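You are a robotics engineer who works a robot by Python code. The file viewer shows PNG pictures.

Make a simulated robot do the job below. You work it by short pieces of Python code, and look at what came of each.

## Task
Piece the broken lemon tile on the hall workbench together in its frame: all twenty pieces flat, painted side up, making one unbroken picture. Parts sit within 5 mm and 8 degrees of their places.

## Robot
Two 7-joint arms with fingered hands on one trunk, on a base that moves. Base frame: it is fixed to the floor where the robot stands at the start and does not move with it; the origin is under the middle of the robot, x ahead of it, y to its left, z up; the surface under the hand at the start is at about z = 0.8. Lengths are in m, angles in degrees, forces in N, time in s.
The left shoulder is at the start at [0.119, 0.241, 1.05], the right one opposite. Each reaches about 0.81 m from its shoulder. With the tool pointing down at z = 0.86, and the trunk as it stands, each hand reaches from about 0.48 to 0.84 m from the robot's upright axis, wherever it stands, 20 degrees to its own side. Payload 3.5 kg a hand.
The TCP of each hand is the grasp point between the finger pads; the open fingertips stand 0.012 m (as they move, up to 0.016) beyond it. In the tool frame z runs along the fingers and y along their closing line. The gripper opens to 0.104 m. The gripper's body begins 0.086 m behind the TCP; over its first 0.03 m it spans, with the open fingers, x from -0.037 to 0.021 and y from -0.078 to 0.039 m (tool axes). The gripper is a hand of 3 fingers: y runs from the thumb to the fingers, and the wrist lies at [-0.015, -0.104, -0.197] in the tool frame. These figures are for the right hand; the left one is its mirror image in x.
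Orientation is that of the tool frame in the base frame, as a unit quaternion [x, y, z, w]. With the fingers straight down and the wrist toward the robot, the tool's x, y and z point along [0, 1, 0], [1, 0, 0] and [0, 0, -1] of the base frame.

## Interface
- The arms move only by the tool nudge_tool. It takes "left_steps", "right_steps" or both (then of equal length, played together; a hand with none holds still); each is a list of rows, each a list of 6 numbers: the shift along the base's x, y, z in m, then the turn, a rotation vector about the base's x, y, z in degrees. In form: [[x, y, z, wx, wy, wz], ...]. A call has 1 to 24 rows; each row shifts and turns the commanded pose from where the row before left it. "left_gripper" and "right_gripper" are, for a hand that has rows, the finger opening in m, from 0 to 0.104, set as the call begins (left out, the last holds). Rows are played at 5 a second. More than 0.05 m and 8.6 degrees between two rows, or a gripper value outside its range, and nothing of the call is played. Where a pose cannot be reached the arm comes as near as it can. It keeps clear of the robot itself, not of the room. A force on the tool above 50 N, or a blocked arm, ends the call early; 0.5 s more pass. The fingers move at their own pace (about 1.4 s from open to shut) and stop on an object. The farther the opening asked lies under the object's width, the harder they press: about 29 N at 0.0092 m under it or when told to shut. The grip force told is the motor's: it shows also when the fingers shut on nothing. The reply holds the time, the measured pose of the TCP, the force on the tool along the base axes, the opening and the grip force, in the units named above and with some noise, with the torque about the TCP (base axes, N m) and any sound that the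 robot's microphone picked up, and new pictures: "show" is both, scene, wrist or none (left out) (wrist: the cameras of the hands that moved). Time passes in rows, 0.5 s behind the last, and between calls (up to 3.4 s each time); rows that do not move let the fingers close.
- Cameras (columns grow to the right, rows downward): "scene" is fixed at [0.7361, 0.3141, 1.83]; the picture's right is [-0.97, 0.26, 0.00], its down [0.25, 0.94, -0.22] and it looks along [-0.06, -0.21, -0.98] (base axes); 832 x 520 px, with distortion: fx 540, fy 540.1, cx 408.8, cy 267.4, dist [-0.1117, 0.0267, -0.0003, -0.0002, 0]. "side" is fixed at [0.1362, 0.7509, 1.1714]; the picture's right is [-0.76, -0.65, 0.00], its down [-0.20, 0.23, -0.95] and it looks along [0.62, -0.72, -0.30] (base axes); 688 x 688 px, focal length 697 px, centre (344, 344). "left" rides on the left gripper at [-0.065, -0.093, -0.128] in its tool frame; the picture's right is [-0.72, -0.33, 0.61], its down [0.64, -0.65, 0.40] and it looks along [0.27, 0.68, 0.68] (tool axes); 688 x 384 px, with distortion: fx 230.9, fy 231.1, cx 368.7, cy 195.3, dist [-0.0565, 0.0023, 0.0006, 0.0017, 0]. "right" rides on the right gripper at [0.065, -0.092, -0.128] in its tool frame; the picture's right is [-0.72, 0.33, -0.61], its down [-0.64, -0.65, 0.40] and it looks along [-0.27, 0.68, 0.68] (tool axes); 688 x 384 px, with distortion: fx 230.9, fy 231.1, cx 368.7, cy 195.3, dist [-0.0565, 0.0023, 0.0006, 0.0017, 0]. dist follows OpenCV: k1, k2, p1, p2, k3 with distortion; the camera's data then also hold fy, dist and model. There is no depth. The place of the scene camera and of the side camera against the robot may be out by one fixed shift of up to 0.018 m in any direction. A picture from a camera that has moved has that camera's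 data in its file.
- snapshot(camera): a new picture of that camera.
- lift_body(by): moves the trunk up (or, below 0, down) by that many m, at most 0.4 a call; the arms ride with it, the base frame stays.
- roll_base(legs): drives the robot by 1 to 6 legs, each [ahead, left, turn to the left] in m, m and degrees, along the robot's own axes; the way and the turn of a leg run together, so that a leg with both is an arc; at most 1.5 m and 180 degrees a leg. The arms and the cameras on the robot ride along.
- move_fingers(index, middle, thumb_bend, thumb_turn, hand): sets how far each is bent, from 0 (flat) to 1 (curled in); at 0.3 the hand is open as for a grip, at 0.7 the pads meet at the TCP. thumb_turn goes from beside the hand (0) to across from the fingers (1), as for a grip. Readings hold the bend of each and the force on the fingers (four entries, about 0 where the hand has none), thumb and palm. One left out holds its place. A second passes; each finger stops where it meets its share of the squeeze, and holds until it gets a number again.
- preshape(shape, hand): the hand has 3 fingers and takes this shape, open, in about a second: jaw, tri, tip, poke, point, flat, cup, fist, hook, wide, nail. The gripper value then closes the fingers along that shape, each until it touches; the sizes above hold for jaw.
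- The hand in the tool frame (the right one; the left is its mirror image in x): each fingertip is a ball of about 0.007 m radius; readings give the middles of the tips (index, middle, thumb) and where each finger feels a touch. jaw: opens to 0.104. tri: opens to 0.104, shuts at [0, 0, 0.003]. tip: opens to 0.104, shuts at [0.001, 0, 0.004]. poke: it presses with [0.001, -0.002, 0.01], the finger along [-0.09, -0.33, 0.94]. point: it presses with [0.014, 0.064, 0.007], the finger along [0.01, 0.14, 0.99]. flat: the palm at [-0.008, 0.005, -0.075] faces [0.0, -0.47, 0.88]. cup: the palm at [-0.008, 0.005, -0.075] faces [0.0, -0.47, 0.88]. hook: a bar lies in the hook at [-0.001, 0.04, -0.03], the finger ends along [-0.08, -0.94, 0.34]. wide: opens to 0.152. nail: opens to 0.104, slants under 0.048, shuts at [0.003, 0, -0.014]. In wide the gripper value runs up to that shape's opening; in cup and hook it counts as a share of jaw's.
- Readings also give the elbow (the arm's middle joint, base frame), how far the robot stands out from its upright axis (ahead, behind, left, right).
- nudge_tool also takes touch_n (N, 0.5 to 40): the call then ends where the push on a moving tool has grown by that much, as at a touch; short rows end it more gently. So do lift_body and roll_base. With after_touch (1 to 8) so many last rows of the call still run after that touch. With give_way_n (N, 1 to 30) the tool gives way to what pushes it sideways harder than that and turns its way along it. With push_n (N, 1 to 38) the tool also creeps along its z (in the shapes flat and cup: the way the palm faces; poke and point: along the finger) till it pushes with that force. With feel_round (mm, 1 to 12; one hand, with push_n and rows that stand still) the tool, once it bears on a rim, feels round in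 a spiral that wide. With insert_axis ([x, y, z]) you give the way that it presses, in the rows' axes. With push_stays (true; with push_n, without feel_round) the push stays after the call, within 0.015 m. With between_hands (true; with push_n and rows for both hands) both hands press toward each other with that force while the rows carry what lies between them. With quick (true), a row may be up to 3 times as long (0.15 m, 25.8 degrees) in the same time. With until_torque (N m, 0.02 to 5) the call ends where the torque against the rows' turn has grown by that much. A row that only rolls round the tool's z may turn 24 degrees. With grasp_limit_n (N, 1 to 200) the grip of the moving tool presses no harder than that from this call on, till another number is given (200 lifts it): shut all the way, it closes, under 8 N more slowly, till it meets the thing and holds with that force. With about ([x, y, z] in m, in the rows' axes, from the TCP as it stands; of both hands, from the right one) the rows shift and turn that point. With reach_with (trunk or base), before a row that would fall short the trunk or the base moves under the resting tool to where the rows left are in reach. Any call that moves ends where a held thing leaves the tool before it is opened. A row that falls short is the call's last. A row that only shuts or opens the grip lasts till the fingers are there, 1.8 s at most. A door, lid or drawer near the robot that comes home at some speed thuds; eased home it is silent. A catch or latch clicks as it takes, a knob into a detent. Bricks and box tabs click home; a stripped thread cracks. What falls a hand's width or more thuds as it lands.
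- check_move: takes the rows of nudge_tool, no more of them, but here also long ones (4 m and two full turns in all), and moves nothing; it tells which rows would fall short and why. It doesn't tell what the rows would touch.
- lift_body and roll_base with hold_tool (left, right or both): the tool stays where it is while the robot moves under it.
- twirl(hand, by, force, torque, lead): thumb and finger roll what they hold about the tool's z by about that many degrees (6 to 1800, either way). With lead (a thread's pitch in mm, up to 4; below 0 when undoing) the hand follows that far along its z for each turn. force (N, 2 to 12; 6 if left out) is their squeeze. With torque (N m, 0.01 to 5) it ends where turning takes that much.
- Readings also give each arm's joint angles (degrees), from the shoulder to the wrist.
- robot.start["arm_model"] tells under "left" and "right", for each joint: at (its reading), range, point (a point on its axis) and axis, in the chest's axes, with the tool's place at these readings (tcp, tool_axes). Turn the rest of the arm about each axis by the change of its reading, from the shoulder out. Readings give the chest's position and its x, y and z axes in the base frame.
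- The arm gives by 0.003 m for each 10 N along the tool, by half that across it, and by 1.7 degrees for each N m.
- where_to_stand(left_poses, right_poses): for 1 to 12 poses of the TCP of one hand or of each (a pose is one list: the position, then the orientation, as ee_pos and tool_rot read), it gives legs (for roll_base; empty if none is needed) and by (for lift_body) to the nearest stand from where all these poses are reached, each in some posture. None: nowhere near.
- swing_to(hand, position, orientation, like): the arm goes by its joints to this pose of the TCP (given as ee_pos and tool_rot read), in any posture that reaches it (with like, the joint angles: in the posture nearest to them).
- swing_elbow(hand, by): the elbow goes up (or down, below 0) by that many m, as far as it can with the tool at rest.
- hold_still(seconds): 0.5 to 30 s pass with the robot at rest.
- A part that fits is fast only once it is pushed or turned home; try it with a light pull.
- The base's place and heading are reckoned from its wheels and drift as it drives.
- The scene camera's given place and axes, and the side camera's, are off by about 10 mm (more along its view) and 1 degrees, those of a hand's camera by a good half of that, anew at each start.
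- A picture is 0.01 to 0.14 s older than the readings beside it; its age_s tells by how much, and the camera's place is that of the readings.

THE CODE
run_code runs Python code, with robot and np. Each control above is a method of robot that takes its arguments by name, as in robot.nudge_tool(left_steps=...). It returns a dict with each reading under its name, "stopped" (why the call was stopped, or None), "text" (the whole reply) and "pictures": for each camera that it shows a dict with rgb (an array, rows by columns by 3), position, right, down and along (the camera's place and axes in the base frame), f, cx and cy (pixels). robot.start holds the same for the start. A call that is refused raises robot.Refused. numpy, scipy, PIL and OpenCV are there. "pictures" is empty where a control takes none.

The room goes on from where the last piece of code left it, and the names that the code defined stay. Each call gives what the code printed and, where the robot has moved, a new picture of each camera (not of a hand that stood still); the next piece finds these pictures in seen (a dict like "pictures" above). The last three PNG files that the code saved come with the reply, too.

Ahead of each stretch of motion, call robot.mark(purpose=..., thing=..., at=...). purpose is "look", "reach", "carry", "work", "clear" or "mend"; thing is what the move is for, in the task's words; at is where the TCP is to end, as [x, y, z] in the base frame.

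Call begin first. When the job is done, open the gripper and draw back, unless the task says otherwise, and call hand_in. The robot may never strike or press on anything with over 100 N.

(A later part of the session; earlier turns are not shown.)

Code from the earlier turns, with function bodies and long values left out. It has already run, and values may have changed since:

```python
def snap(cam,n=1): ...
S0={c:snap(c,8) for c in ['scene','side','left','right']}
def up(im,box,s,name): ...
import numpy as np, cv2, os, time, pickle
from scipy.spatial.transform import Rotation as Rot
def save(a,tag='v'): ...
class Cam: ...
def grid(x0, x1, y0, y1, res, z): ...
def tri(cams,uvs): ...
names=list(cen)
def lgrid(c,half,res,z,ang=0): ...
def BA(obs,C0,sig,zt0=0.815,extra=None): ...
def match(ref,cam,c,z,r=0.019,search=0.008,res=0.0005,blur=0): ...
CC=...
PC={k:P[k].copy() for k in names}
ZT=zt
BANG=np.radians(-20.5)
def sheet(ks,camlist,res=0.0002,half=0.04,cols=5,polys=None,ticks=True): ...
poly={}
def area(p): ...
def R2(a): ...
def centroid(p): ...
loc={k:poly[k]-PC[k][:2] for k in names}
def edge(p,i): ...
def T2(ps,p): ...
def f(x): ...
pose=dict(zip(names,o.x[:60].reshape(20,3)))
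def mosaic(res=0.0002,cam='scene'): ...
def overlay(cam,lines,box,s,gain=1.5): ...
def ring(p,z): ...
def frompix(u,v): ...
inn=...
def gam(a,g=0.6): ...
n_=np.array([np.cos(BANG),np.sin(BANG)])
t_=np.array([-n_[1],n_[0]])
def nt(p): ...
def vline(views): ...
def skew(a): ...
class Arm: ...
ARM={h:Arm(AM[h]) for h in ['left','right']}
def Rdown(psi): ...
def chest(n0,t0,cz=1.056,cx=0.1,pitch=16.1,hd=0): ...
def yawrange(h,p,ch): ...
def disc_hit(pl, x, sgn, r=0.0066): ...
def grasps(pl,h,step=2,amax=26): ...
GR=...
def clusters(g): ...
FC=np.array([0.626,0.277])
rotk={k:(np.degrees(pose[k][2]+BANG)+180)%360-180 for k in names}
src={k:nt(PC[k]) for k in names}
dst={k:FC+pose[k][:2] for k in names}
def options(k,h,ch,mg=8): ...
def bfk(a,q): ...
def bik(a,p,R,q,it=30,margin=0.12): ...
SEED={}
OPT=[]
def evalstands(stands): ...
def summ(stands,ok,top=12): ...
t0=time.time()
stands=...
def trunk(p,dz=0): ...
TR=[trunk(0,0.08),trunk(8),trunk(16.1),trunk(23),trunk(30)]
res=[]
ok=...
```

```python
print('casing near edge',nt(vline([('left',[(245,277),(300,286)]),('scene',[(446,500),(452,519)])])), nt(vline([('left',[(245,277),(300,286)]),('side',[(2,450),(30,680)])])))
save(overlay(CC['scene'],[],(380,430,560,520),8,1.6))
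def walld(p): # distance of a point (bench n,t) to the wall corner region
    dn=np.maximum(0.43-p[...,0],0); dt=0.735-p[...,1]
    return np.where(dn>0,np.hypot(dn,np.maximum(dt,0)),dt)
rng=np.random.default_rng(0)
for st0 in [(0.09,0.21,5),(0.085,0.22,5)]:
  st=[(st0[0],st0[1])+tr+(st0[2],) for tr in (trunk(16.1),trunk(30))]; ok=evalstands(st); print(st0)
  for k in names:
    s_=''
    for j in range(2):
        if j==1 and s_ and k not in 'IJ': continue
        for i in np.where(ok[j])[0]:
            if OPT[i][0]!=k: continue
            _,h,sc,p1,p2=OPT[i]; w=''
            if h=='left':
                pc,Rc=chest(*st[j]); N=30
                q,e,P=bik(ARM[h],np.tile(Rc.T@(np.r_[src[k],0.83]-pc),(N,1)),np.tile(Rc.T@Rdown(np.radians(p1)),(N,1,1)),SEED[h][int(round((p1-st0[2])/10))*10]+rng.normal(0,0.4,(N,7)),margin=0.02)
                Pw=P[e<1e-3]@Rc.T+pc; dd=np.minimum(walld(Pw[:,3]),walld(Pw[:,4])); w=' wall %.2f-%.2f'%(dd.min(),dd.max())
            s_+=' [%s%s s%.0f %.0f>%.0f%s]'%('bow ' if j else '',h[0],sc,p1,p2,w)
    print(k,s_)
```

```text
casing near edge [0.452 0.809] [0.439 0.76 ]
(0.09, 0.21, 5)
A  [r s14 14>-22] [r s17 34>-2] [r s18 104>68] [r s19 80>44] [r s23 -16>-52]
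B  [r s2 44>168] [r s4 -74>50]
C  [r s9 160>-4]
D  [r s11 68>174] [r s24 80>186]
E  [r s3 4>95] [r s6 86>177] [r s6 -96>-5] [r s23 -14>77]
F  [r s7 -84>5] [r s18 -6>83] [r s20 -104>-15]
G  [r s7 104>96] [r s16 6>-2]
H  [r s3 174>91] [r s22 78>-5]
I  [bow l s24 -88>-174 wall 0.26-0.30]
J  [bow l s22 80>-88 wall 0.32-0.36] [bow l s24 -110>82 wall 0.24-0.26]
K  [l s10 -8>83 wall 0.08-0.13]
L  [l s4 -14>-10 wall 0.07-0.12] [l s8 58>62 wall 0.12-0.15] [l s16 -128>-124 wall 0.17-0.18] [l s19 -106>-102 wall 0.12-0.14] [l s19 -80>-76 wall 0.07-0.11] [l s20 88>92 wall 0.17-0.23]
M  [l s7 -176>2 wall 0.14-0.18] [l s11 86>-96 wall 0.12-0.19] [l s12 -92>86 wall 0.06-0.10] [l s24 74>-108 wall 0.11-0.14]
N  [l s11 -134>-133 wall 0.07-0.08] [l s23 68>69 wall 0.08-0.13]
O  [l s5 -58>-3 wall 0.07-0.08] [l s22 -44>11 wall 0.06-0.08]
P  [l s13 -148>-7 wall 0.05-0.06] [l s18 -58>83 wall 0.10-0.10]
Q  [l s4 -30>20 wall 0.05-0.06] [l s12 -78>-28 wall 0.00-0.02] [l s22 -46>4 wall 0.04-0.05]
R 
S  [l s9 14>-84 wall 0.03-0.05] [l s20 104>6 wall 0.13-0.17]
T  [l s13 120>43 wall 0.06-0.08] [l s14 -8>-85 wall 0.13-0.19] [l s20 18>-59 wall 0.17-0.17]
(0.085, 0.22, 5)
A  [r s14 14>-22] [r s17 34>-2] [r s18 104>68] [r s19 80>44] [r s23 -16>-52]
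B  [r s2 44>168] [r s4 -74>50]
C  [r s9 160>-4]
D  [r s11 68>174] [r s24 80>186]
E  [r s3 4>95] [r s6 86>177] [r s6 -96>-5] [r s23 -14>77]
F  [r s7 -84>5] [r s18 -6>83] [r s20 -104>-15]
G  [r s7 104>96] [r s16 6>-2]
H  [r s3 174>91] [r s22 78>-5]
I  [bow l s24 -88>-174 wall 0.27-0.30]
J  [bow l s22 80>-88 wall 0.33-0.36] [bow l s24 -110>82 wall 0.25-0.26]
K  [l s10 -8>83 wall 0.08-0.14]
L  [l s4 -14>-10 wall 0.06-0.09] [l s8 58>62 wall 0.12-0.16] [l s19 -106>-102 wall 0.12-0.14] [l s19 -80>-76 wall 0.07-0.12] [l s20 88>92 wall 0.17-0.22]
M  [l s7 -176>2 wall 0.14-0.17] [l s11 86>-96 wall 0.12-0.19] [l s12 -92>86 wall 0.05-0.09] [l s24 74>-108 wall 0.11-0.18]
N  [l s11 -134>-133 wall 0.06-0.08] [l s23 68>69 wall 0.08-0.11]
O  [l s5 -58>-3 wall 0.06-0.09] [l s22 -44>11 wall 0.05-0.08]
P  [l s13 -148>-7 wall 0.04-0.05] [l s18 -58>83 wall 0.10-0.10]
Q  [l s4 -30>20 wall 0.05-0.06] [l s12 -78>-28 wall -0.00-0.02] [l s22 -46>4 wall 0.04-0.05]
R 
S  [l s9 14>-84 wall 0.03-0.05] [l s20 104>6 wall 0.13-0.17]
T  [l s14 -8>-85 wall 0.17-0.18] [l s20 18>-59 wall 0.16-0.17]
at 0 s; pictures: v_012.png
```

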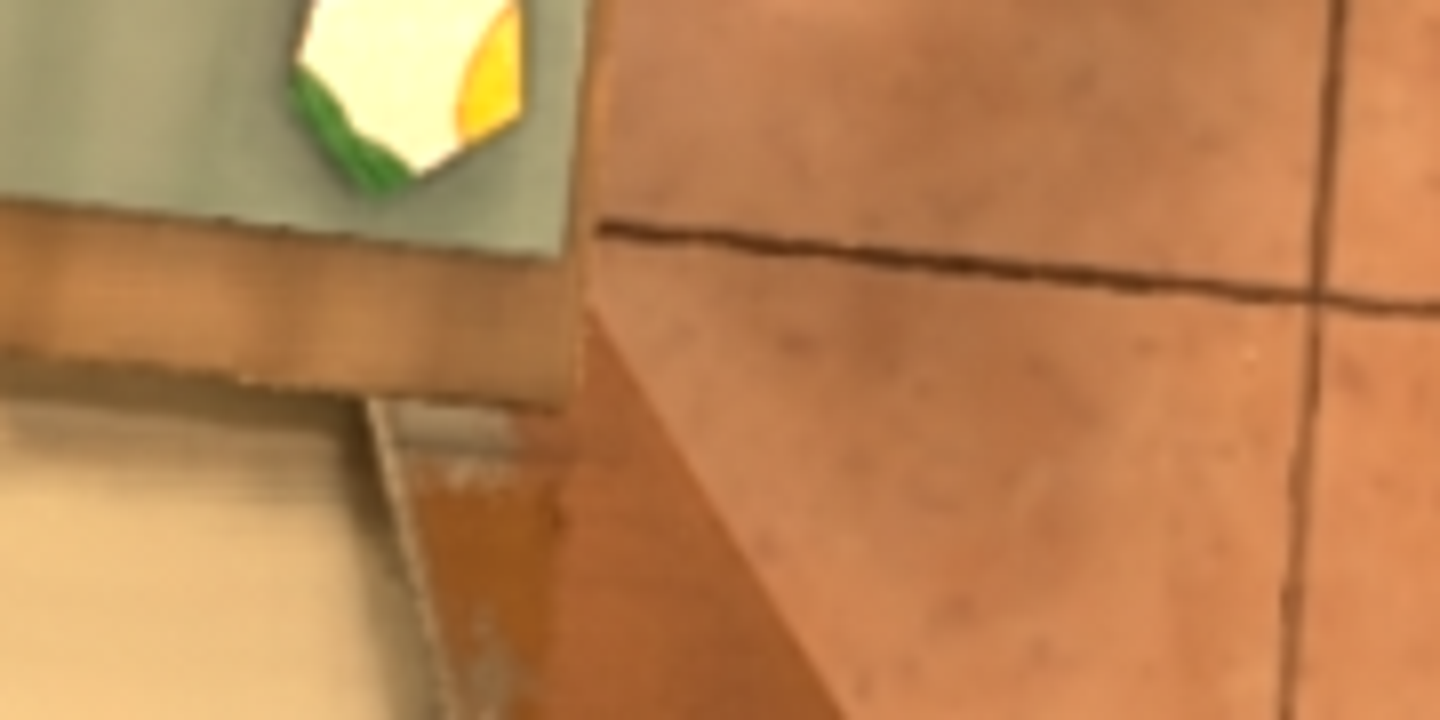

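```python
for uv in [(453.7,468),(486,520),(426,480),(436,520)]:
    d=CC['scene'].ray(np.array(uv,float)); p=CC['scene'].p; dn,dt=d[:2]@n_,d[:2]@t_; pn,pt=p[:2]@n_,p[:2]@t_
    s_=(0.74-pt)/dt; print(uv,'n at t=.74:',round(pn+s_*dn,3),'z',round(p[2]+s_*d[2],2),' floor:',nt(CC['scene'].hit(np.array(uv,float),0)))
for k in 'KLMN': GR[(k,'right')]=grasps(loc[k],'right')
for k in 'EFGH': GR[(k,'left')]=grasps(loc[k],'left')
OPT=[]
for (k,h),gs in GR.items():
    for g in clusters(gs):
        if g['sc']>24.5: continue
        p=(g['phi']+20.5+180)%360-180
        if k in 'IJ' and abs(abs(p)-90)>25: continue
        if k in 'R' and abs(abs(p)-90)>45: continue
        for p1 in (p-360,p,p+360):
            if k in 'RST' and not -15<p1<195: continue
            for rr in (rotk[k]-360,rotk[k],rotk[k]+360):
                sg=1 if h=='right' else -1
                if abs(rr)<200 and -160<sg*p1<270 and -160<sg*(p1+rr)<270: OPT.append((k,h,g['sc'],p1,p1+rr))
def evalstands(stands,wm=0.10):
    ok=np.ones((len(stands),len(OPT)),bool)
    for h in ARM:
        idx=[i for i,o in enumerate(OPT) if o[1]==h]; ps=[];Rs=[];qs=[];pcs=[];Rcs=[]
        for st in stands:
            pc,Rc=chest(*st)
            for i in idx:
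                k,_,_,p1,p2=OPT[i]
                for xy,y in ((src[k],p1),(dst[k],p2)):
                    ps.append(Rc.T@(np.r_[xy,0.83]-pc)); Rs.append(Rc.T@Rdown(np.radians(y))); qs.append(SEED[h][int(round((y-st[5])/10))*10]); pcs.append(pc); Rcs.append(Rc)
        q,e,P=bik(ARM[h],np.array(ps),np.array(Rs),np.array(qs),it=24,margin=0.09)
        Pw=P@np.array(Rcs).transpose(0,2,1)+np.array(pcs)[:,None]
        good=(e<1e-3)&((P[:,5,0]>0.24)|(np.abs(P[:,5,1])>0.29))&(walld(Pw[:,3:5]).min(1)>wm)&(Pw[:,3,1]>-0.33)
        ok[:,idx]=good.reshape(len(stands),len(idx),2).all(2)
    return ok
t0=time.time()
bases=[(n0,t,hd) for n0 in (0.04,0.08,0.12,0.16,0.20) for t in (0.10,0.14,0.18,0.22,0.26) for hd in (-8,0,8,16,24)]
TR=[trunk(8),trunk(16.1),trunk(27)]
stands=[(b[0],b[1])+tr+(b[2],) for b in bases for tr in TR]
ok=np.vstack([evalstands(stands[i:i+25]) for i in range(0,len(stands),25)]); print(time.time()-t0)
scs=np.array([o[2] for o in OPT]); ks=np.array([o[0] for o in OPT])
B=np.stack([np.where(ok[:,ks==k],scs[ks==k],99).min(1) for k in names],1)
miss=lambda r:''.join(k for k,b in zip(names,r) if b==99)
Bb=B.reshape(len(bases),3,20)
for i in np.argsort(Bb.min(1).sum(1))[:10]: print(bases[i],round(Bb[i].min(0).sum()),miss(Bb[i].min(0)),[miss(r) for r in Bb[i]])
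B1=Bb[:,1]; pr=np.minimum(B1[:,None],B1[None]).sum(2)
for f_ in np.argsort(pr.ravel())[:24:2]:
    i,j=divmod(f_,len(bases)); print(bases[i],bases[j],round(pr[i,j]),miss(B1[i]),miss(B1[j]))
```

```text
(453.7, 468) n at t=.74: 0.437 z 0.52  floor: [0.381 0.811]
(486, 520) n at t=.74: 0.438 z 1.01  floor: [0.261 0.964]
(426, 480) n at t=.74: 0.512 z 0.72  floor: [0.467 0.858]
(436, 520) n at t=.74: 0.512 z 1.04  floor: [0.421 0.979]
39.626152992248535
(0.04, 0.14, 0) 279 I ['ACIJMRS', 'CIJRS', 'DIP']
(0.12, 0.1, 0) 284 C ['CIR', 'CDP', 'BCDOPR']
(0.08, 0.14, 0) 292 R ['CIJRS', 'DIPR', 'CDOPQR']
(0.08, 0.14, -8) 301 C ['ACIJR', 'ACP', 'CDOPR']
(0.04, 0.22, -8) 304 Q ['ACEIJQRS', 'IJNOPQR', 'DNOPQS']
(0.12, 0.14, 0) 319 P ['IJPR', 'CDOPQ', 'BCDJNOPQR']
(0.12, 0.18, 8) 336 Q ['IJQRS', 'DIJOPQ', 'BDOPQRS']
(0.08, 0.1, 8) 344 IR ['IJRS', 'CDIJR', 'BCDIOPR']
(0.04, 0.1, 0) 353 CI ['ACEIJRS', 'ACIJR', 'CDI']
(0.08, 0.1, 0) 355 CR ['ACIJR', 'CDIR', 'BCDOPR']
(0.12, 0.1, 24) (0.08, 0.14, -8) 184 BDIJOR ACP
(0.08, 0.14, -8) (0.08, 0.1, 16) 188 ACP DIJOR
(0.08, 0.1, -8) (0.04, 0.1, 8) 192 ACP IJRS
(0.08, 0.14, -8) (0.12, 0.1, 16) 193 ACP BDIJOR
(0.16, 0.1, 8) (0.04, 0.1, 0) 194 BDOP ACIJR
(0.08, 0.1, -8) (0.04, 0.18, 0) 197 ACP IJQR
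(0.04, 0.18, 16) (0.12, 0.1, 0) 199 IJKMOQRS CDP
(0.08, 0.1, -8) (0.04, 0.18, 16) 199 ACP IJKMOQRS
(0.08, 0.1, -8) (0.08, 0.18, 24) 199 ACP IKMOQRS
(0.08, 0.1, -8) (0.08, 0.14, 24) 199 ACP DIJKMOQRS
(0.08, 0.14, -8) (0.08, 0.1, 24) 200 ACP BDIJKMORS
(0.12, 0.1, 24) (0.08, 0.1, -8) 201 BDIJOR ACP
at 0 s; pictures: none, as the robot has not moved
```

```python
t0=time.time()
bases=[(n0,t,hd) for n0 in (0.06,0.08,0.10,0.12) for t in (0.10,0.12,0.14,0.16) for hd in (-4,0,4,8)]
PIT=[0,8,16.1,20,24,28]
TR=[trunk(p) for p in PIT]; TR[0]=trunk(0,0.05)
stands=[(b[0],b[1])+tr+(b[2],) for b in bases for tr in TR]
ok=np.vstack([evalstands(stands[i:i+25]) for i in range(0,len(stands),25)]); print(time.time()-t0)
B=np.stack([np.where(ok[:,ks==k],scs[ks==k],99).min(1) for k in names],1); Bb=B.reshape(len(bases),len(PIT),20)
rows=[]
for i,b in enumerate(bases):
    bp=min((round(np.minimum(Bb[i,a],Bb[i,c]).sum()),PIT[a],PIT[c]) for a in range(6) for c in range(a))
    rows.append((bp[0]+round(Bb[i].min(0).sum()),bp,b,[miss(r) for r in Bb[i]]))
for r in sorted(rows)[:14]: print(r)
```

```text
41.14407014846802
(388, (194, 24, 8), (0.08, 0.12, 0), ['ACEIJKMORS', 'CIJR', 'CDIPR', 'DIP', 'DP', 'BCDOPR'])
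(388, (194, 28, 8), (0.06, 0.12, 0), ['ACEHIJKMORS', 'ACIJR', 'CIJR', 'CDIPR', 'DIP', 'DOP'])
(388, (194, 28, 8), (0.06, 0.14, 0), ['ACEHIJKMORS', 'ACIJR', 'IJR', 'DIPR', 'DIP', 'DOPQ'])
(401, (209, 24, 8), (0.1, 0.1, 8), ['ACIJKMORS', 'IJR', 'CDIJR', 'BCDIOPR', 'BCDOP', 'BDOPR'])
(420, (216, 20, 8), (0.1, 0.14, 0), ['ACIJRS', 'IJR', 'DIP', 'CDOPQ', 'CDOPQR', 'BCDJNOPQR'])
(434, (231, 20, 8), (0.12, 0.12, 4), ['CIJRS', 'IJR', 'CDIOP', 'BCDOP', 'BDOPR', 'BDNOPR'])
(439, (223, 24, 8), (0.08, 0.16, -4), ['ACEIJMQRS', 'ACIJR', 'IPQ', 'DJOPQ', 'DNOPQ', 'DJNOPQR'])
(459, (267, 20, 8), (0.1, 0.12, 4), ['ACIJKMORS', 'IJR', 'CDIPR', 'CDIOP', 'BCDOPR', 'BDOPR'])
(459, (267, 24, 8), (0.08, 0.12, 4), ['ACEIJKMORS', 'IJR', 'DIJR', 'CDIPR', 'CDIOP', 'BCDOPR'])
(464, (270, 28, 8), (0.1, 0.1, 4), ['ACIJKMORS', 'CIJR', 'CDIPR', 'BCDIP', 'BCDOP', 'BDOPR'])
(469, (281, 20, 0), (0.12, 0.12, 8), ['IJKMRS', 'CDIJR', 'BCDIOPR', 'BCDIOP', 'BDOPQR', 'BDNOPQR'])
(472, (282, 20, 8), (0.1, 0.12, 8), ['AIJKMORS', 'IJR', 'CDIJR', 'BCDIOP', 'BCDOPR', 'BDOPQR'])
(473, (279, 24, 8), (0.08, 0.1, 4), ['ACEIJKMORS', 'CIJR', 'DIJR', 'CDIPR', 'BCDP', 'BCDOPR'])
(480, (286, 24, 0), (0.12, 0.1, 4), ['CIJRS', 'CIJR', 'BCDIOP', 'BCDOP', 'BDOPR', 'BDOPR'])
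at 0 s; pictures: none, as the robot has not moved
```

```python
print('right wall',[nt(CC['scene'].hit(np.array(uv,float),0)) for uv in [(488,124),(560,131),(606,135)]])
pickle.dump(dict(S0={c:{k:v for k,v in S0[c].items() if k!='all'} for c in S0},CCp={c:(CC[c].p,CC[c].R) for c in CC},poly=poly,PC=PC,pose=pose,ZT=ZT,inn=inn),open('state0.pkl','wb'))
robot.mark(purpose='reach',thing='tile pieces on the workbench',at=[0.58,-0.236,1.064])
r=robot.roll_base(legs=[[0.102,0.109,-20.8]])
print(r['text'])
```

```text
right wall [array([ 0.364, -0.411]), array([ 0.093, -0.417]), array([-0.083, -0.424])]
time: 1.8
left_ee_pos: [0.6867, 0.1451, 1.117]
left_tool_rot: [0.825, 0.565, -0.001, -0.001]
left_ft_force: [-0.2, -0.7, -0.9]
left_moment: [0.02, -0.01, 0.02]
left_gripper_width: 0.1037
left_grasp_force: 0.0
left_shape: jaw
left_bend: [0.3, 0.3, 0.3, 0.97]
left_finger forces: [0.0, 0.1, 0.0, 0.0, 0.0, 0.1]
left_fingertips: [[-0.0063, 0.0576, 0.0034], [0.0103, 0.0592, 0.0039], [-0.0001, -0.0593, 0.0021]]
left_joint angles: [118.0, 48.5, -48.8, 107.3, 79.6, -115.2, 50.5]
left_elbow: [0.5854, 0.3922, 1.1123]
right_ee_pos: [0.5786, -0.2424, 1.0635]
right_tool_rot: [0.827, 0.563, 0.0, -0.001]
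right_ft_force: [0.8, -0.2, 0.3]
right_moment: [0.01, 0.04, -0.07]
right_gripper_width: 0.1035
right_grasp_force: 0.1
right_shape: jaw
right_bend: [0.3, 0.3, 0.3, 0.97]
right_finger forces: [0.1, 0.1, 0.1, 0.0, 0.0, 0.0]
right_fingertips: [[0.0062, 0.0582, 0.0031], [-0.0116, 0.0588, 0.0044], [-0.0006, -0.0592, 0.0028]]
right_joint angles: [110.1, 29.2, -51.8, 105.5, 65.4, -115.2, 61.0]
right_elbow: [0.3478, -0.3966, 1.0868]
trunk travel left (down, up): [-0.15, 0.604]
robot x, y, heading: [0.118, 0.0879, -21.6]
stands out: [0.626, 0.24, 0.529, 0.441]
chest position: [0.2124, 0.0535, 1.0561]
chest axes: [[0.8944, -0.3502, -0.2782], [0.3646, 0.9312, -0.0001], [0.2591, -0.1014, 0.9605]]
at 2 s; pictures: scene, right, left, side
```

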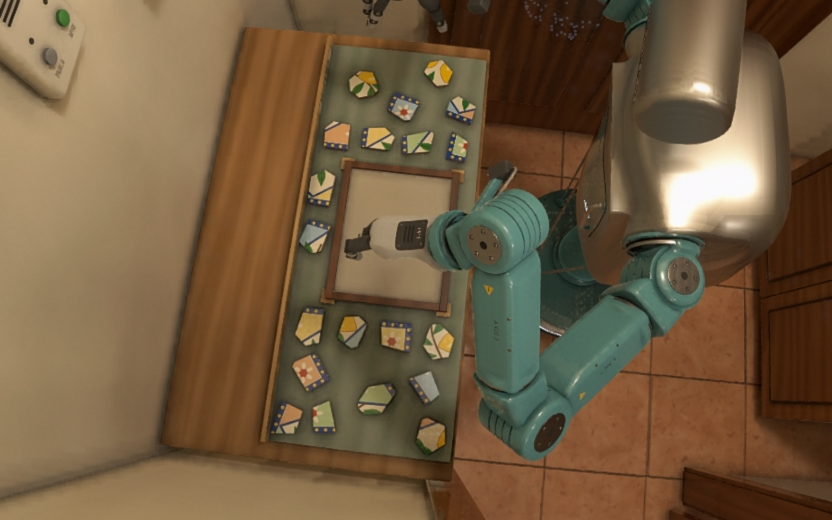

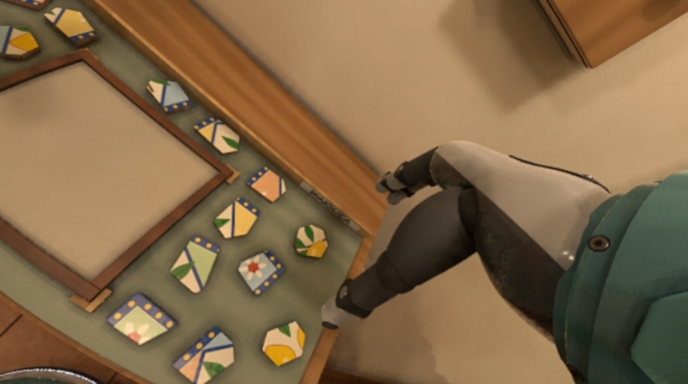

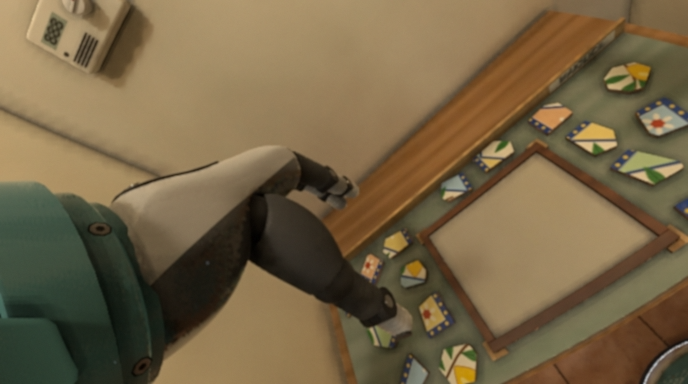

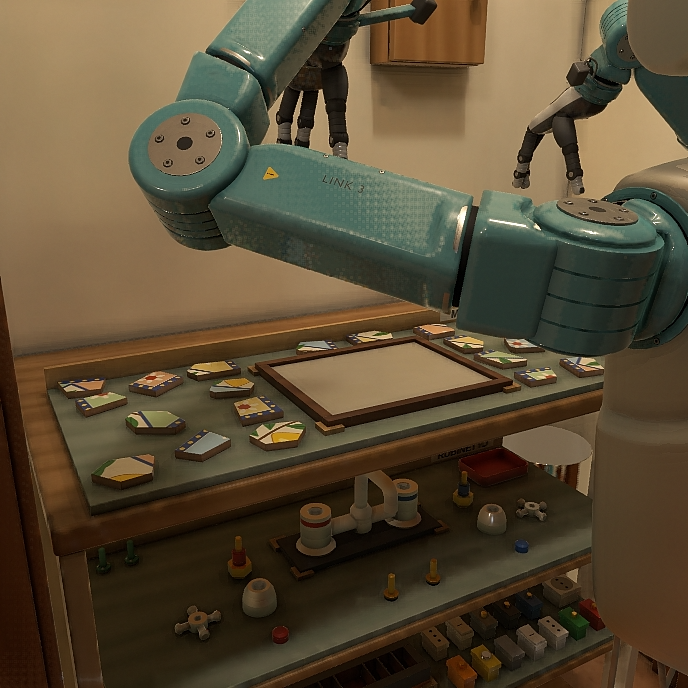

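```python
lib2=r'''
from scipy import ndimage as ndi
from scipy.optimize import least_squares, linprog
import copy
def Rz(a): return np.array([[np.cos(a),-np.sin(a),0],[np.sin(a),np.cos(a),0],[0,0,1.]])
def rv2R(v): return Rot.from_rotvec(v).as_matrix()
def R2rv(R): return Rot.from_matrix(R).as_rotvec()
def yaw_of(R): return np.arctan2(R[1,0]-R[0,1],R[0,0]+R[1,1])
def wrap(a): return (a+np.pi)%(2*np.pi)-np.pi
def halfplanes(p):
    t=np.roll(p,-1,0)-p; t=t/np.linalg.norm(t,axis=1)[:,None]; n=np.c_[-t[:,1],t[:,0]]
    n*=np.sign(((p-p.mean(0))*n).sum(1))[:,None]; return n,(n*p).sum(1)
def inside(p,X):
    n,d=halfplanes(p); return (d-X@n.T).min(-1)
def moved(cam,dp,dr):
    c=copy.copy(cam); c.p=cam.p+dp; c.R=rv2R(dr)@cam.R; return c
def blurred(cam,s):
    s=round(s*4)/4
    if not hasattr(cam,'cache'): cam.cache={}
    if s not in cam.cache:
        a=np.asarray(cam.rgb,np.float32)
        if s>0.3: a=cv2.GaussianBlur(a,(0,0),s)
        a=cv2.resize(a,None,fx=2,fy=2,interpolation=cv2.INTER_CUBIC)
        cam.cache[s]=np.dstack([a,cv2.Sobel(a,-1,1,0,ksize=1),cv2.Sobel(a,-1,0,1,ksize=1)])
    return cam.cache[s]
def bil(A,uv):
    u=np.clip(uv[:,0]*2+.5,0,A.shape[1]-1.001); v=np.clip(uv[:,1]*2+.5,0,A.shape[0]-1.001)
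    i=v.astype(int);j=u.astype(int);a=(v-i)[:,None];b=(u-j)[:,None]
    return (A[i,j]*(1-b)+A[i,j+1]*b)*(1-a)+(A[i+1,j]*(1-b)+A[i+1,j+1]*b)*a
def gn(x,uvf,groups,steps,prior=None,it=10,c=22.,sig=30.):
    # groups: list of dict(A=image stack, ref=Nx3, w0=N, xy=Nx2); uvf(x)-> list of uv
    x=np.array(x,float); n=len(x)
    for g in groups: g.setdefault('w',g['w0'].copy())
    for k in range(it):
        U=uvf(x); dU=[]
        for j in range(n):
            e=np.zeros(n); e[j]=steps[j]; dU.append([(a-b)/steps[j] for a,b in zip(uvf(x+e),U)])
        H=np.zeros((n,n)); b=np.zeros(n)
        for gi,g in enumerate(groups):
            S=bil(g['A'],U[gi]); I=S[:,:3]; ref=g['ref']; D=np.stack([dU[j][gi] for j in range(n)],-1)
            J=S[:,3:6,None]*D[:,None,0]+S[:,6:9,None]*D[:,None,1]
            for rep in range(3 if k==0 else 1):
                w=g['w']+1e-6; r=np.zeros_like(I); Jp=np.zeros_like(J); pred=np.zeros_like(I)
                for ch in range(3):
                    X=np.c_[ref[:,ch],np.ones(len(w)),g['xy']*ref[:,ch:ch+1]*30]; Xw=X*w[:,None]
                    Hc=Xw.T@X; lam=np.diag([0,0,0.02*Hc[2,2],0.02*Hc[3,3]])+1e-6*np.eye(4); Hi=np.linalg.inv(Hc+lam)
                    pred[:,ch]=X@(Hi@(Xw.T@I[:,ch])); r[:,ch]=I[:,ch]-pred[:,ch]; Jp[:,ch]=J[:,ch]-X@(Hi@(Xw.T@J[:,ch]))
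                gain=np.sqrt((w[:,None]*I**2).sum()/(w[:,None]*ref**2).sum()); r/=gain; Jp/=gain
                e2=(r**2).mean(1); cc=c*(2.0 if k<it//3 else 1.0)
                g['w']=g['w0']/(1+e2/cc**2)**2
            w=g['w']*g.get('k',1.); g['e']=np.sqrt(e2); g['rms']=np.sqrt((g['w']*e2).sum()/(g['w'].sum()+1e-6)); g['inl']=((g['e']<c)*g['w0']).sum()/len(w)
            w0=g['w0']+1e-9; Im=I-np.average(I,0,w0); rm=ref-np.average(ref,0,w0)
            g['ncc']=(w0[:,None]*Im*rm).sum()/np.sqrt((w0[:,None]*Im**2).sum()*(w0[:,None]*rm**2).sum()+1e-9)
            Jw=(Jp*w[:,None,None]).reshape(-1,n); H+=Jw.T@Jp.reshape(-1,n)/sig**2; b+=Jw.T@r.ravel()/sig**2
        if prior is not None:
            H=H+np.diag(1/np.array(prior[1])**2); b=b+(x-prior[0])/np.array(prior[1])**2
        x=x-np.linalg.solve(H+1e-9*np.eye(n),b)
    return x,np.linalg.inv(H+1e-9*np.eye(n))
'''
open('lib2.py','w').write(lib2); exec(lib2)
# map frame: origin at the frame's middle, z=0 on the mat
TH=0.009; ZF=0.0078; ZR=0.0132
fa=np.mean([np.arctan2(*(inn[0]-inn[3])[::-1]),np.arctan2(*(inn[1]-inn[2])[::-1]),np.arctan2(*(inn[0]-inn[1])[::-1])-np.pi/2,np.arctan2(*(inn[3]-inn[2])[::-1])-np.pi/2]); print(np.degrees(fa))
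WO=np.r_[inn.mean(0),ZT-TH]; WR=Rz(fa)
def toM(cam):
    c=copy.copy(cam); c.p=WR.T@(cam.p-WO); c.R=WR.T@cam.R; c.cache={}; return c
M0={c:toM(CC[c]) for c in CC}
for c in M0: M0[c].name=c
# piece models in tile-aligned local axes; PP = pose on the map (R,p of top centre)
OUT={};PP={};NOM={};TEX={}
for k in names:
    cl=centroid(loc[k]); OUT[k]=(loc[k]-cl)@R2(pose[k][2]).T; NOM[k]=T2(pose[k],cl)
    PP[k]=(Rz(-pose[k][2]-fa),WR.T@(np.r_[PC[k][:2]+cl,ZT]-WO))
PP0=copy.deepcopy(PP)
def piece_pts(k,er=0.0018,st=0.001):
    a=np.arange(-0.045,0.045,st); X=np.stack(np.meshgrid(a,a,indexing='ij'),-1).reshape(-1,2)
    X=X[inside(OUT[k],X)>er]; return np.c_[X,np.zeros(len(X))]
def settex(k,cam,ps,s=0.5):
    X=piece_pts(k); TEX[k]=dict(X=X,ref=bil(blurred(cam,s),cam.proj(X@ps[0].T+ps[1]))[:,:3])
for k in names: settex(k,M0['scene'],PP[k])
# mask of the hand's body in its own camera (open hand)
def handmask(h,fingers=True):
    m=np.zeros((384,688),np.uint8)
    if h=='right':
        cv2.fillPoly(m,[np.array([(436,140),(470,135),(612,185),(688,165),(688,384),(548,384),(552,330),(500,295),(472,255),(440,190)])],1)
    else:
        cv2.fillPoly(m,[np.array([(300,148),(270,140),(112,190),(0,175),(0,384),(160,384),(168,340),(222,310),(255,265),(298,195)])],1)
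    return m
def fingermask(h,tips,camT,m,r0=0.0105):
    # capsules from the tips back toward the knuckles, in the tool frame
    sg=1 if h=='right' else -1
    for tip,base,mid in zip(tips,[(sg*0.012,0.030,-0.085),(-sg*0.010,0.030,-0.085),(sg*0.005,-0.045,-0.085)],[0.006,0.006,-0.006]):
        tip=np.array(tip); a=tip+[0,mid*0.5,-0.03]; a[1]=tip[1]*0.85+base[1]*0.15+mid; b=np.array(base)
        for P_,r in [(tip+(a-tip)*u,r0+0.003*u) for u in np.linspace(0,1,8)]+[(a+(b-a)*u,r0+0.004+0.005*u) for u in np.linspace(0,1,10)]:
            uv=camT.proj(P_); d=np.linalg.norm(P_-camT.p); cv2.circle(m,tuple(np.round(uv).astype(int).tolist()),int(round(231*r/d)),1,-1)
    return m
def group(cam,k,ps,extra=0.):
    X=TEX[k]['X']; Pw=X@ps[0].T+ps[1]; uv=cam.proj(Pw); H,W=cam.rgb.shape[:2]
    q=(ps[1]-cam.p)@cam.R
    if q[2]<0.02 or np.hypot(q[0],q[1])/q[2]>2.2: return None
    w0=((uv[:,0]>3)&(uv[:,0]<W-4)&(uv[:,1]>3)&(uv[:,1]<H-4)).astype(float)
    if getattr(cam,'mask',None) is not None:
        w0*=1-cam.mask[np.clip(np.round(uv[:,1]).astype(int),0,H-1),np.clip(np.round(uv[:,0]).astype(int),0,W-1)]
    if w0.mean()<0.3: return None
    J=np.stack([cam.proj(ps[1]+ps[0][:,i]*0.001)-cam.proj(ps[1]) for i in (0,1)]); sc=np.sqrt(abs(np.linalg.det(J)))  # px per mm
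    own={'left':0.95,'right':0.6,'scene':0.2,'side':0.}[cam.name]
    s=np.sqrt(max((1.25*sc)**2-own**2,0)+(extra*sc)**2)
    return dict(A=blurred(cam,s),ref=TEX[k]['ref'],w0=w0,xy=X[:,:2],Pw=Pw,name=k,k=min(1,(sc/0.6)**2),sc=sc)
def locate(cam,ks,prior=(0.01,0.02),coarse=(3.,)):
    # camera pose on the map from resting pieces
    for ex in tuple(coarse)+(0.,):
        gs=[g for g in (group(cam,k,PP[k],ex) for k in ks) if g]
        if ex==0 and 'good' in dir(): gs=[g for g in gs if g['name'] in good]
        for rep in range(2):
            if not gs: return cam,None,[]
            x,cov=gn(np.zeros(6),lambda x:[moved(cam,x[:3],x[3:]).proj(g['Pw']) for g in gs],gs,[1e-4]*6,(np.zeros(6),[prior[0]]*3+[prior[1]]*3),it=7)
            cam=moved(cam,x[:3],x[3:]); n0=len(gs)
            if ex>0: break
            gs=[g for g in gs if g['ncc']>0.88]
            if len(gs)==n0: break
    return cam,cov,gs
def toolpose(r,h): return Rot.from_quat(r[h+'_tool_rot']).as_matrix(),np.array(r[h+'_ee_pos'],float)
# nominal camera in the tool frame
CT={}
for h in ('left','right'):
    Rt,pt=toolpose(robot.start,h); c=Cam(robot.start['pictures'][h]); c.p=Rt.T@(c.p-pt); c.R=Rt.T@c.R; c.rgb=None; CT[h]=c; print(h,c.p.round(4),c.R.T.round(4).tolist())
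R1=r
S1={c:snap(c,4) for c in ['scene','left','right']}
print([np.round(S1[h]['position'],4) for h in ('left','right')],robot.snapshot(camera='left').keys())
ims=[]
for h in ('left','right'):
    m=fingermask(h,r[h+'_fingertips'],CT[h],handmask(h)); im=S1[h]['rgb'].copy(); im[(m>0)&(ndi.binary_erosion(m)==0)]=(0,255,255)
    for tp in r[h+'_fingertips']: cv2.circle(im,tuple(np.round(CT[h].proj(tp)).astype(int).tolist()),int(231*0.007/np.linalg.norm(tp-CT[h].p)),(255,0,0),1)
    ims.append(cv2.resize(gam(im,0.7),None,fx=2,fy=2))
save(np.vstack(ims))
```

```text
-20.719720531497494
left [-0.0646 -0.0921 -0.1275] [[-0.7193, -0.3238, 0.6146], [0.64, -0.653, 0.405], [0.2702, 0.6847, 0.6769]]
right [ 0.066  -0.0921 -0.1274] [[-0.7194, 0.3259, -0.6134], [-0.64, -0.6541, 0.4031], [-0.2699, 0.6826, 0.6791]]
[array([0.5787, 0.1182, 1.245 ]), array([ 0.5156, -0.1473,  1.1909])] dict_keys(['stopped', 'text', 'taken', 'pictures'])
at 2 s; pictures: v_013.png
```

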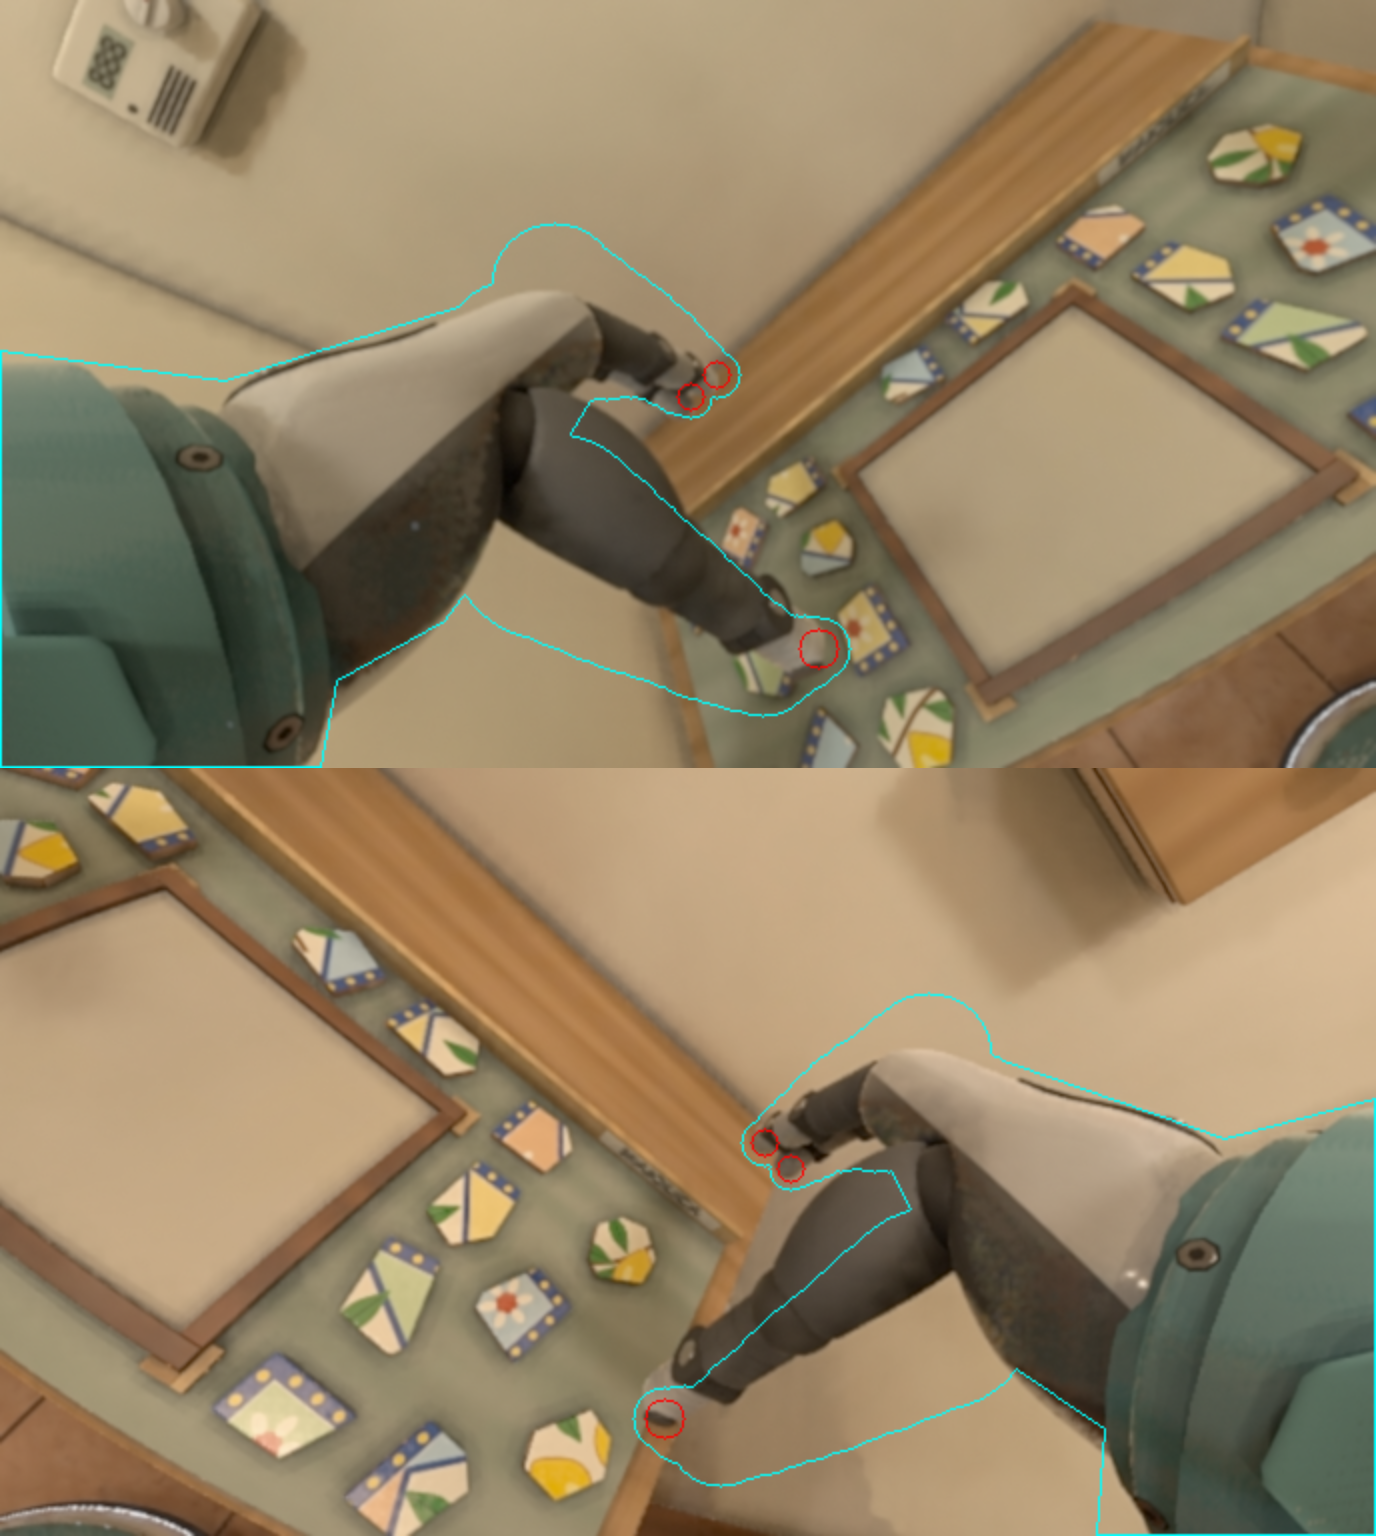

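```python
for uv in [(332,325),(365,290),(420,240),(460,205)]:
    d=CT['right'].ray(np.array(uv,float)); print((CT['right'].p+d*(0.0-CT['right'].p[0])/d[0]).round(3),end=' ')
print([robot.snapshot(camera='left')['pictures']['left']['position'] for i in range(4)])
lib3=r'''
def fingermask(h,tips,camT,m,r0=0.0095):
    sg=1 if h=='right' else -1
    for i,tip in enumerate(tips):
        tip=np.array(tip)
        if i<2: b=np.array([sg*(0.012 if i==0 else -0.008),0.022,-0.075]); a=tip*0.55+b*0.45+[0,0.010,0]; rr=(r0,r0+0.002,r0+0.005)
        else: b=np.array([0,-0.012,-0.068]); a=tip*0.55+b*0.45+[0,-0.002,0]; rr=(r0,r0+0.004,r0+0.008)
        for P_,r in [(tip+(a-tip)*u,rr[0]+(rr[1]-rr[0])*u) for u in np.linspace(0,1,8)]+[(a+(b-a)*u,rr[1]+(rr[2]-rr[1])*u) for u in np.linspace(0,1,10)]:
            uv=camT.proj(P_); d=np.linalg.norm(P_-camT.p); cv2.circle(m,tuple(np.round(uv).astype(int).tolist()),int(round(231*r/d)),1,-1)
    return m
# calibration vector: 0:6 left mount, 6:12 right mount, 12 scale, 13 z, then (x,y,yaw) per stand
def Ymat(x,st): 
    a=x[14+3*st:17+3*st]; return 1+x[12],Rz(a[2]),np.array([a[0],a[1],x[13]])
def mount(x,h): 
    o=0 if h=='left' else 6; return x[o:o+3],x[o+3:o+6]
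def camM_pred(x,h,rep,st):
    s,R,t=Ymat(x,st); dp,dr=mount(x,h); c=copy.copy(rep)
    c.p=R.T@(rep.p+rep.R@dp-t)/s; c.R=R.T@rep.R@rv2R(dr); c.cache={}; return c
def camT(h):
    dp,dr=mount(CAL,h); c=copy.copy(CT[h]); c.p=CT[h].p+CT[h].R@dp; c.R=CT[h].R@rv2R(dr); return c
def calibrate(verbose=True,last=400):
    global CAL,CALCOV
    V=VIEWS[:4]+VIEWS[4:][-last:]
    def f(x):
        r=[]
        for v in V:
            c=camM_pred(x,v['h'],v['rep'],v['st']); e=np.r_[v['p']-c.p,R2rv(v['R']@c.R.T)]
            r.append(v['L']@e)
        for h,uv,P_ in TIPOBS:
            dp,dr=mount(x,h); c=copy.copy(CT[h]); c.p=CT[h].p+CT[h].R@dp; c.R=CT[h].R@rv2R(dr); r.append((c.proj(P_)-uv)/1.5)
        r+=[x[0:3]/0.004,x[6:9]/0.004,x[3:6]/0.008,x[9:12]/0.008,[x[12]/0.02]]
        d=x[17:20]-x[14:17]; r.append([d[0]/0.008,d[1]/0.008,d[2]/0.012])
        for fn in EXTRA: r.append(fn(x))
        return np.concatenate(r)
    o=least_squares(f,CAL,x_scale=1e-3,loss='soft_l1',f_scale=2.); CAL=o.x; CALCOV=np.linalg.inv(o.jac.T@o.jac)
    if verbose:
        sd=np.sqrt(np.diag(CALCOV))
        for h,o_ in (('left',0),('right',6)): print(h,'mount mm',(CAL[o_:o_+3]*1e3).round(1),'sd',(sd[o_:o_+3]*1e3).round(1),'deg',np.degrees(CAL[o_+3:o_+6]).round(2))
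        print('scale %.4f(%.4f) z %.4f(%.4f)'%(1+CAL[12],sd[12],CAL[13],sd[13]),'xy',CAL[-3:-1].round(4),(sd[-3:-1]*1e3).round(1),'yaw',np.degrees(CAL[-1]).round(2),'rms',np.sqrt(np.mean(o.fun**2)).round(2),len(V))
def addview(h,rep,cam,cov,st):
    # arm noise acts about the wrist
    Cv=cov*4+np.diag([0.0004**2]*3+[0.0012**2]*3)
    VIEWS.append(dict(h=h,rep=rep,p=cam.p.copy(),R=cam.R.copy(),L=np.linalg.cholesky(np.linalg.inv(Cv)).T,st=st))
def handview(h,d,tips,st,ks,add=True,coarse=(3.,),prior=(0.01,0.02)):
    rep=Cam(d); rep.name=h; cam=camM_pred(CAL,h,rep,st); cam.mask=fingermask(h,tips,camT(h),handmask(h)); p0=cam
    cam,cov,gs=locate(cam,ks,prior=prior,coarse=coarse)
    rep=copy.copy(rep); rep.rgb=None
    if gs and add and len(gs)>=3: addview(h,rep,cam,cov,st)
    cam.pred=(p0.R,p0.p); cam.cov=cov; cam.rep=rep
    return cam,gs
'''
open('lib3.py','w').write(lib3); exec(lib3)
VIEWS=[];TIPOBS=[];EXTRA=[]
CAL=np.zeros(20); CAL[:6]=[2.97e-3,-2.44e-3,0.32e-3]+list(np.radians([-0.05,0.52,0.19])); CAL[6:12]=[0.06e-3,-1.8e-3,-2.62e-3]+list(np.radians([-0.4,-0.39,-0.21]))
CAL[13]=WO[2]; CAL[14:17]=CAL[17:20]=[WO[0],WO[1],fa]
HV={}
t0=time.time()
for st,S,rr in [(0,S0,robot.start),(1,S1,R1)]:
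    for h in ('left','right'):
        cam,gs=handview(h,S[h],rr[h+'_fingertips'],st,names,coarse=(6.,3.)); HV[(st,h)]=cam
        print(st,h,((cam.p-cam.pred[1])*1e3).round(1),np.degrees(R2rv(cam.R@cam.pred[0].T)).round(2),(np.sqrt(np.diag(cam.cov))[:3]*1e3).round(2),' '.join('%s%.2f/%.0f'%(g['name'],g['ncc'],g['rms']) for g in gs))
print(time.time()-t0)
calibrate()
```

```text
[ 0.    -0.06   0.001] [ 0.    -0.041 -0.019] [ 0.    -0.017 -0.053] [ 0.    -0.003 -0.076] [array([0.5787, 0.1182, 1.245 ]), array([0.5787, 0.1182, 1.245 ]), array([0.5787, 0.1182, 1.245 ]), array([0.5787, 0.1182, 1.245 ])]
0 left [-0.3 -0.  -0.2] [ 0.   -0.04 -0.01] [0.15 0.19 0.12] A0.99/6 C0.99/4 E0.97/5 F0.98/6 G0.98/5 H0.98/6 I0.96/7 J0.95/8 K0.90/8 L0.95/8 M0.96/8 N0.93/9 O0.90/9 P0.95/6 Q0.90/7 R0.88/9 T0.95/6
0 right [-0.6  0.4 -0.3] [-0.06 -0.09 -0.02] [0.23 0.12 0.19] B0.99/3 C0.98/4 D0.99/5 E0.98/4 F0.99/5 G0.97/5 H0.98/6 I0.98/7 J0.98/6 K0.97/5 L0.99/5 R0.95/7
1 left [ 0.8  4.3 -0.3] [0.04 0.11 0.44] [0.17 0.15 0.08] A0.97/6 C0.98/4 E0.97/5 F0.96/5 G0.97/5 I0.98/6 J0.97/7 K0.89/7 L0.98/5 M0.98/5 N0.90/9 O0.95/7 P0.96/4
1 right [2.8 6.9 0.6] [0.   0.17 0.33] [0.21 0.08 0.13] A0.98/5 B0.96/4 C0.97/4 D0.94/7 E0.99/4 F0.95/5 G0.97/5 H0.95/6 I0.99/5 J0.98/5 K0.93/4 L0.99/4
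25.05022668838501
left mount mm [ 2.1 -0.2  0.7] sd [3.4 3.2 2.9] deg [-0.15  0.47  0.12]
right mount mm [-0.4 -1.5 -1.9] sd [3.1 3.2 3.1] deg [-0.4  -0.42 -0.29]
scale 1.0140(0.0149) z 0.7969(0.0068) xy [0.6824 0.0363] [3.6 3.1] yaw -21.0 rms 0.64 4
at 2 s; pictures: none, as the robot has not moved
```

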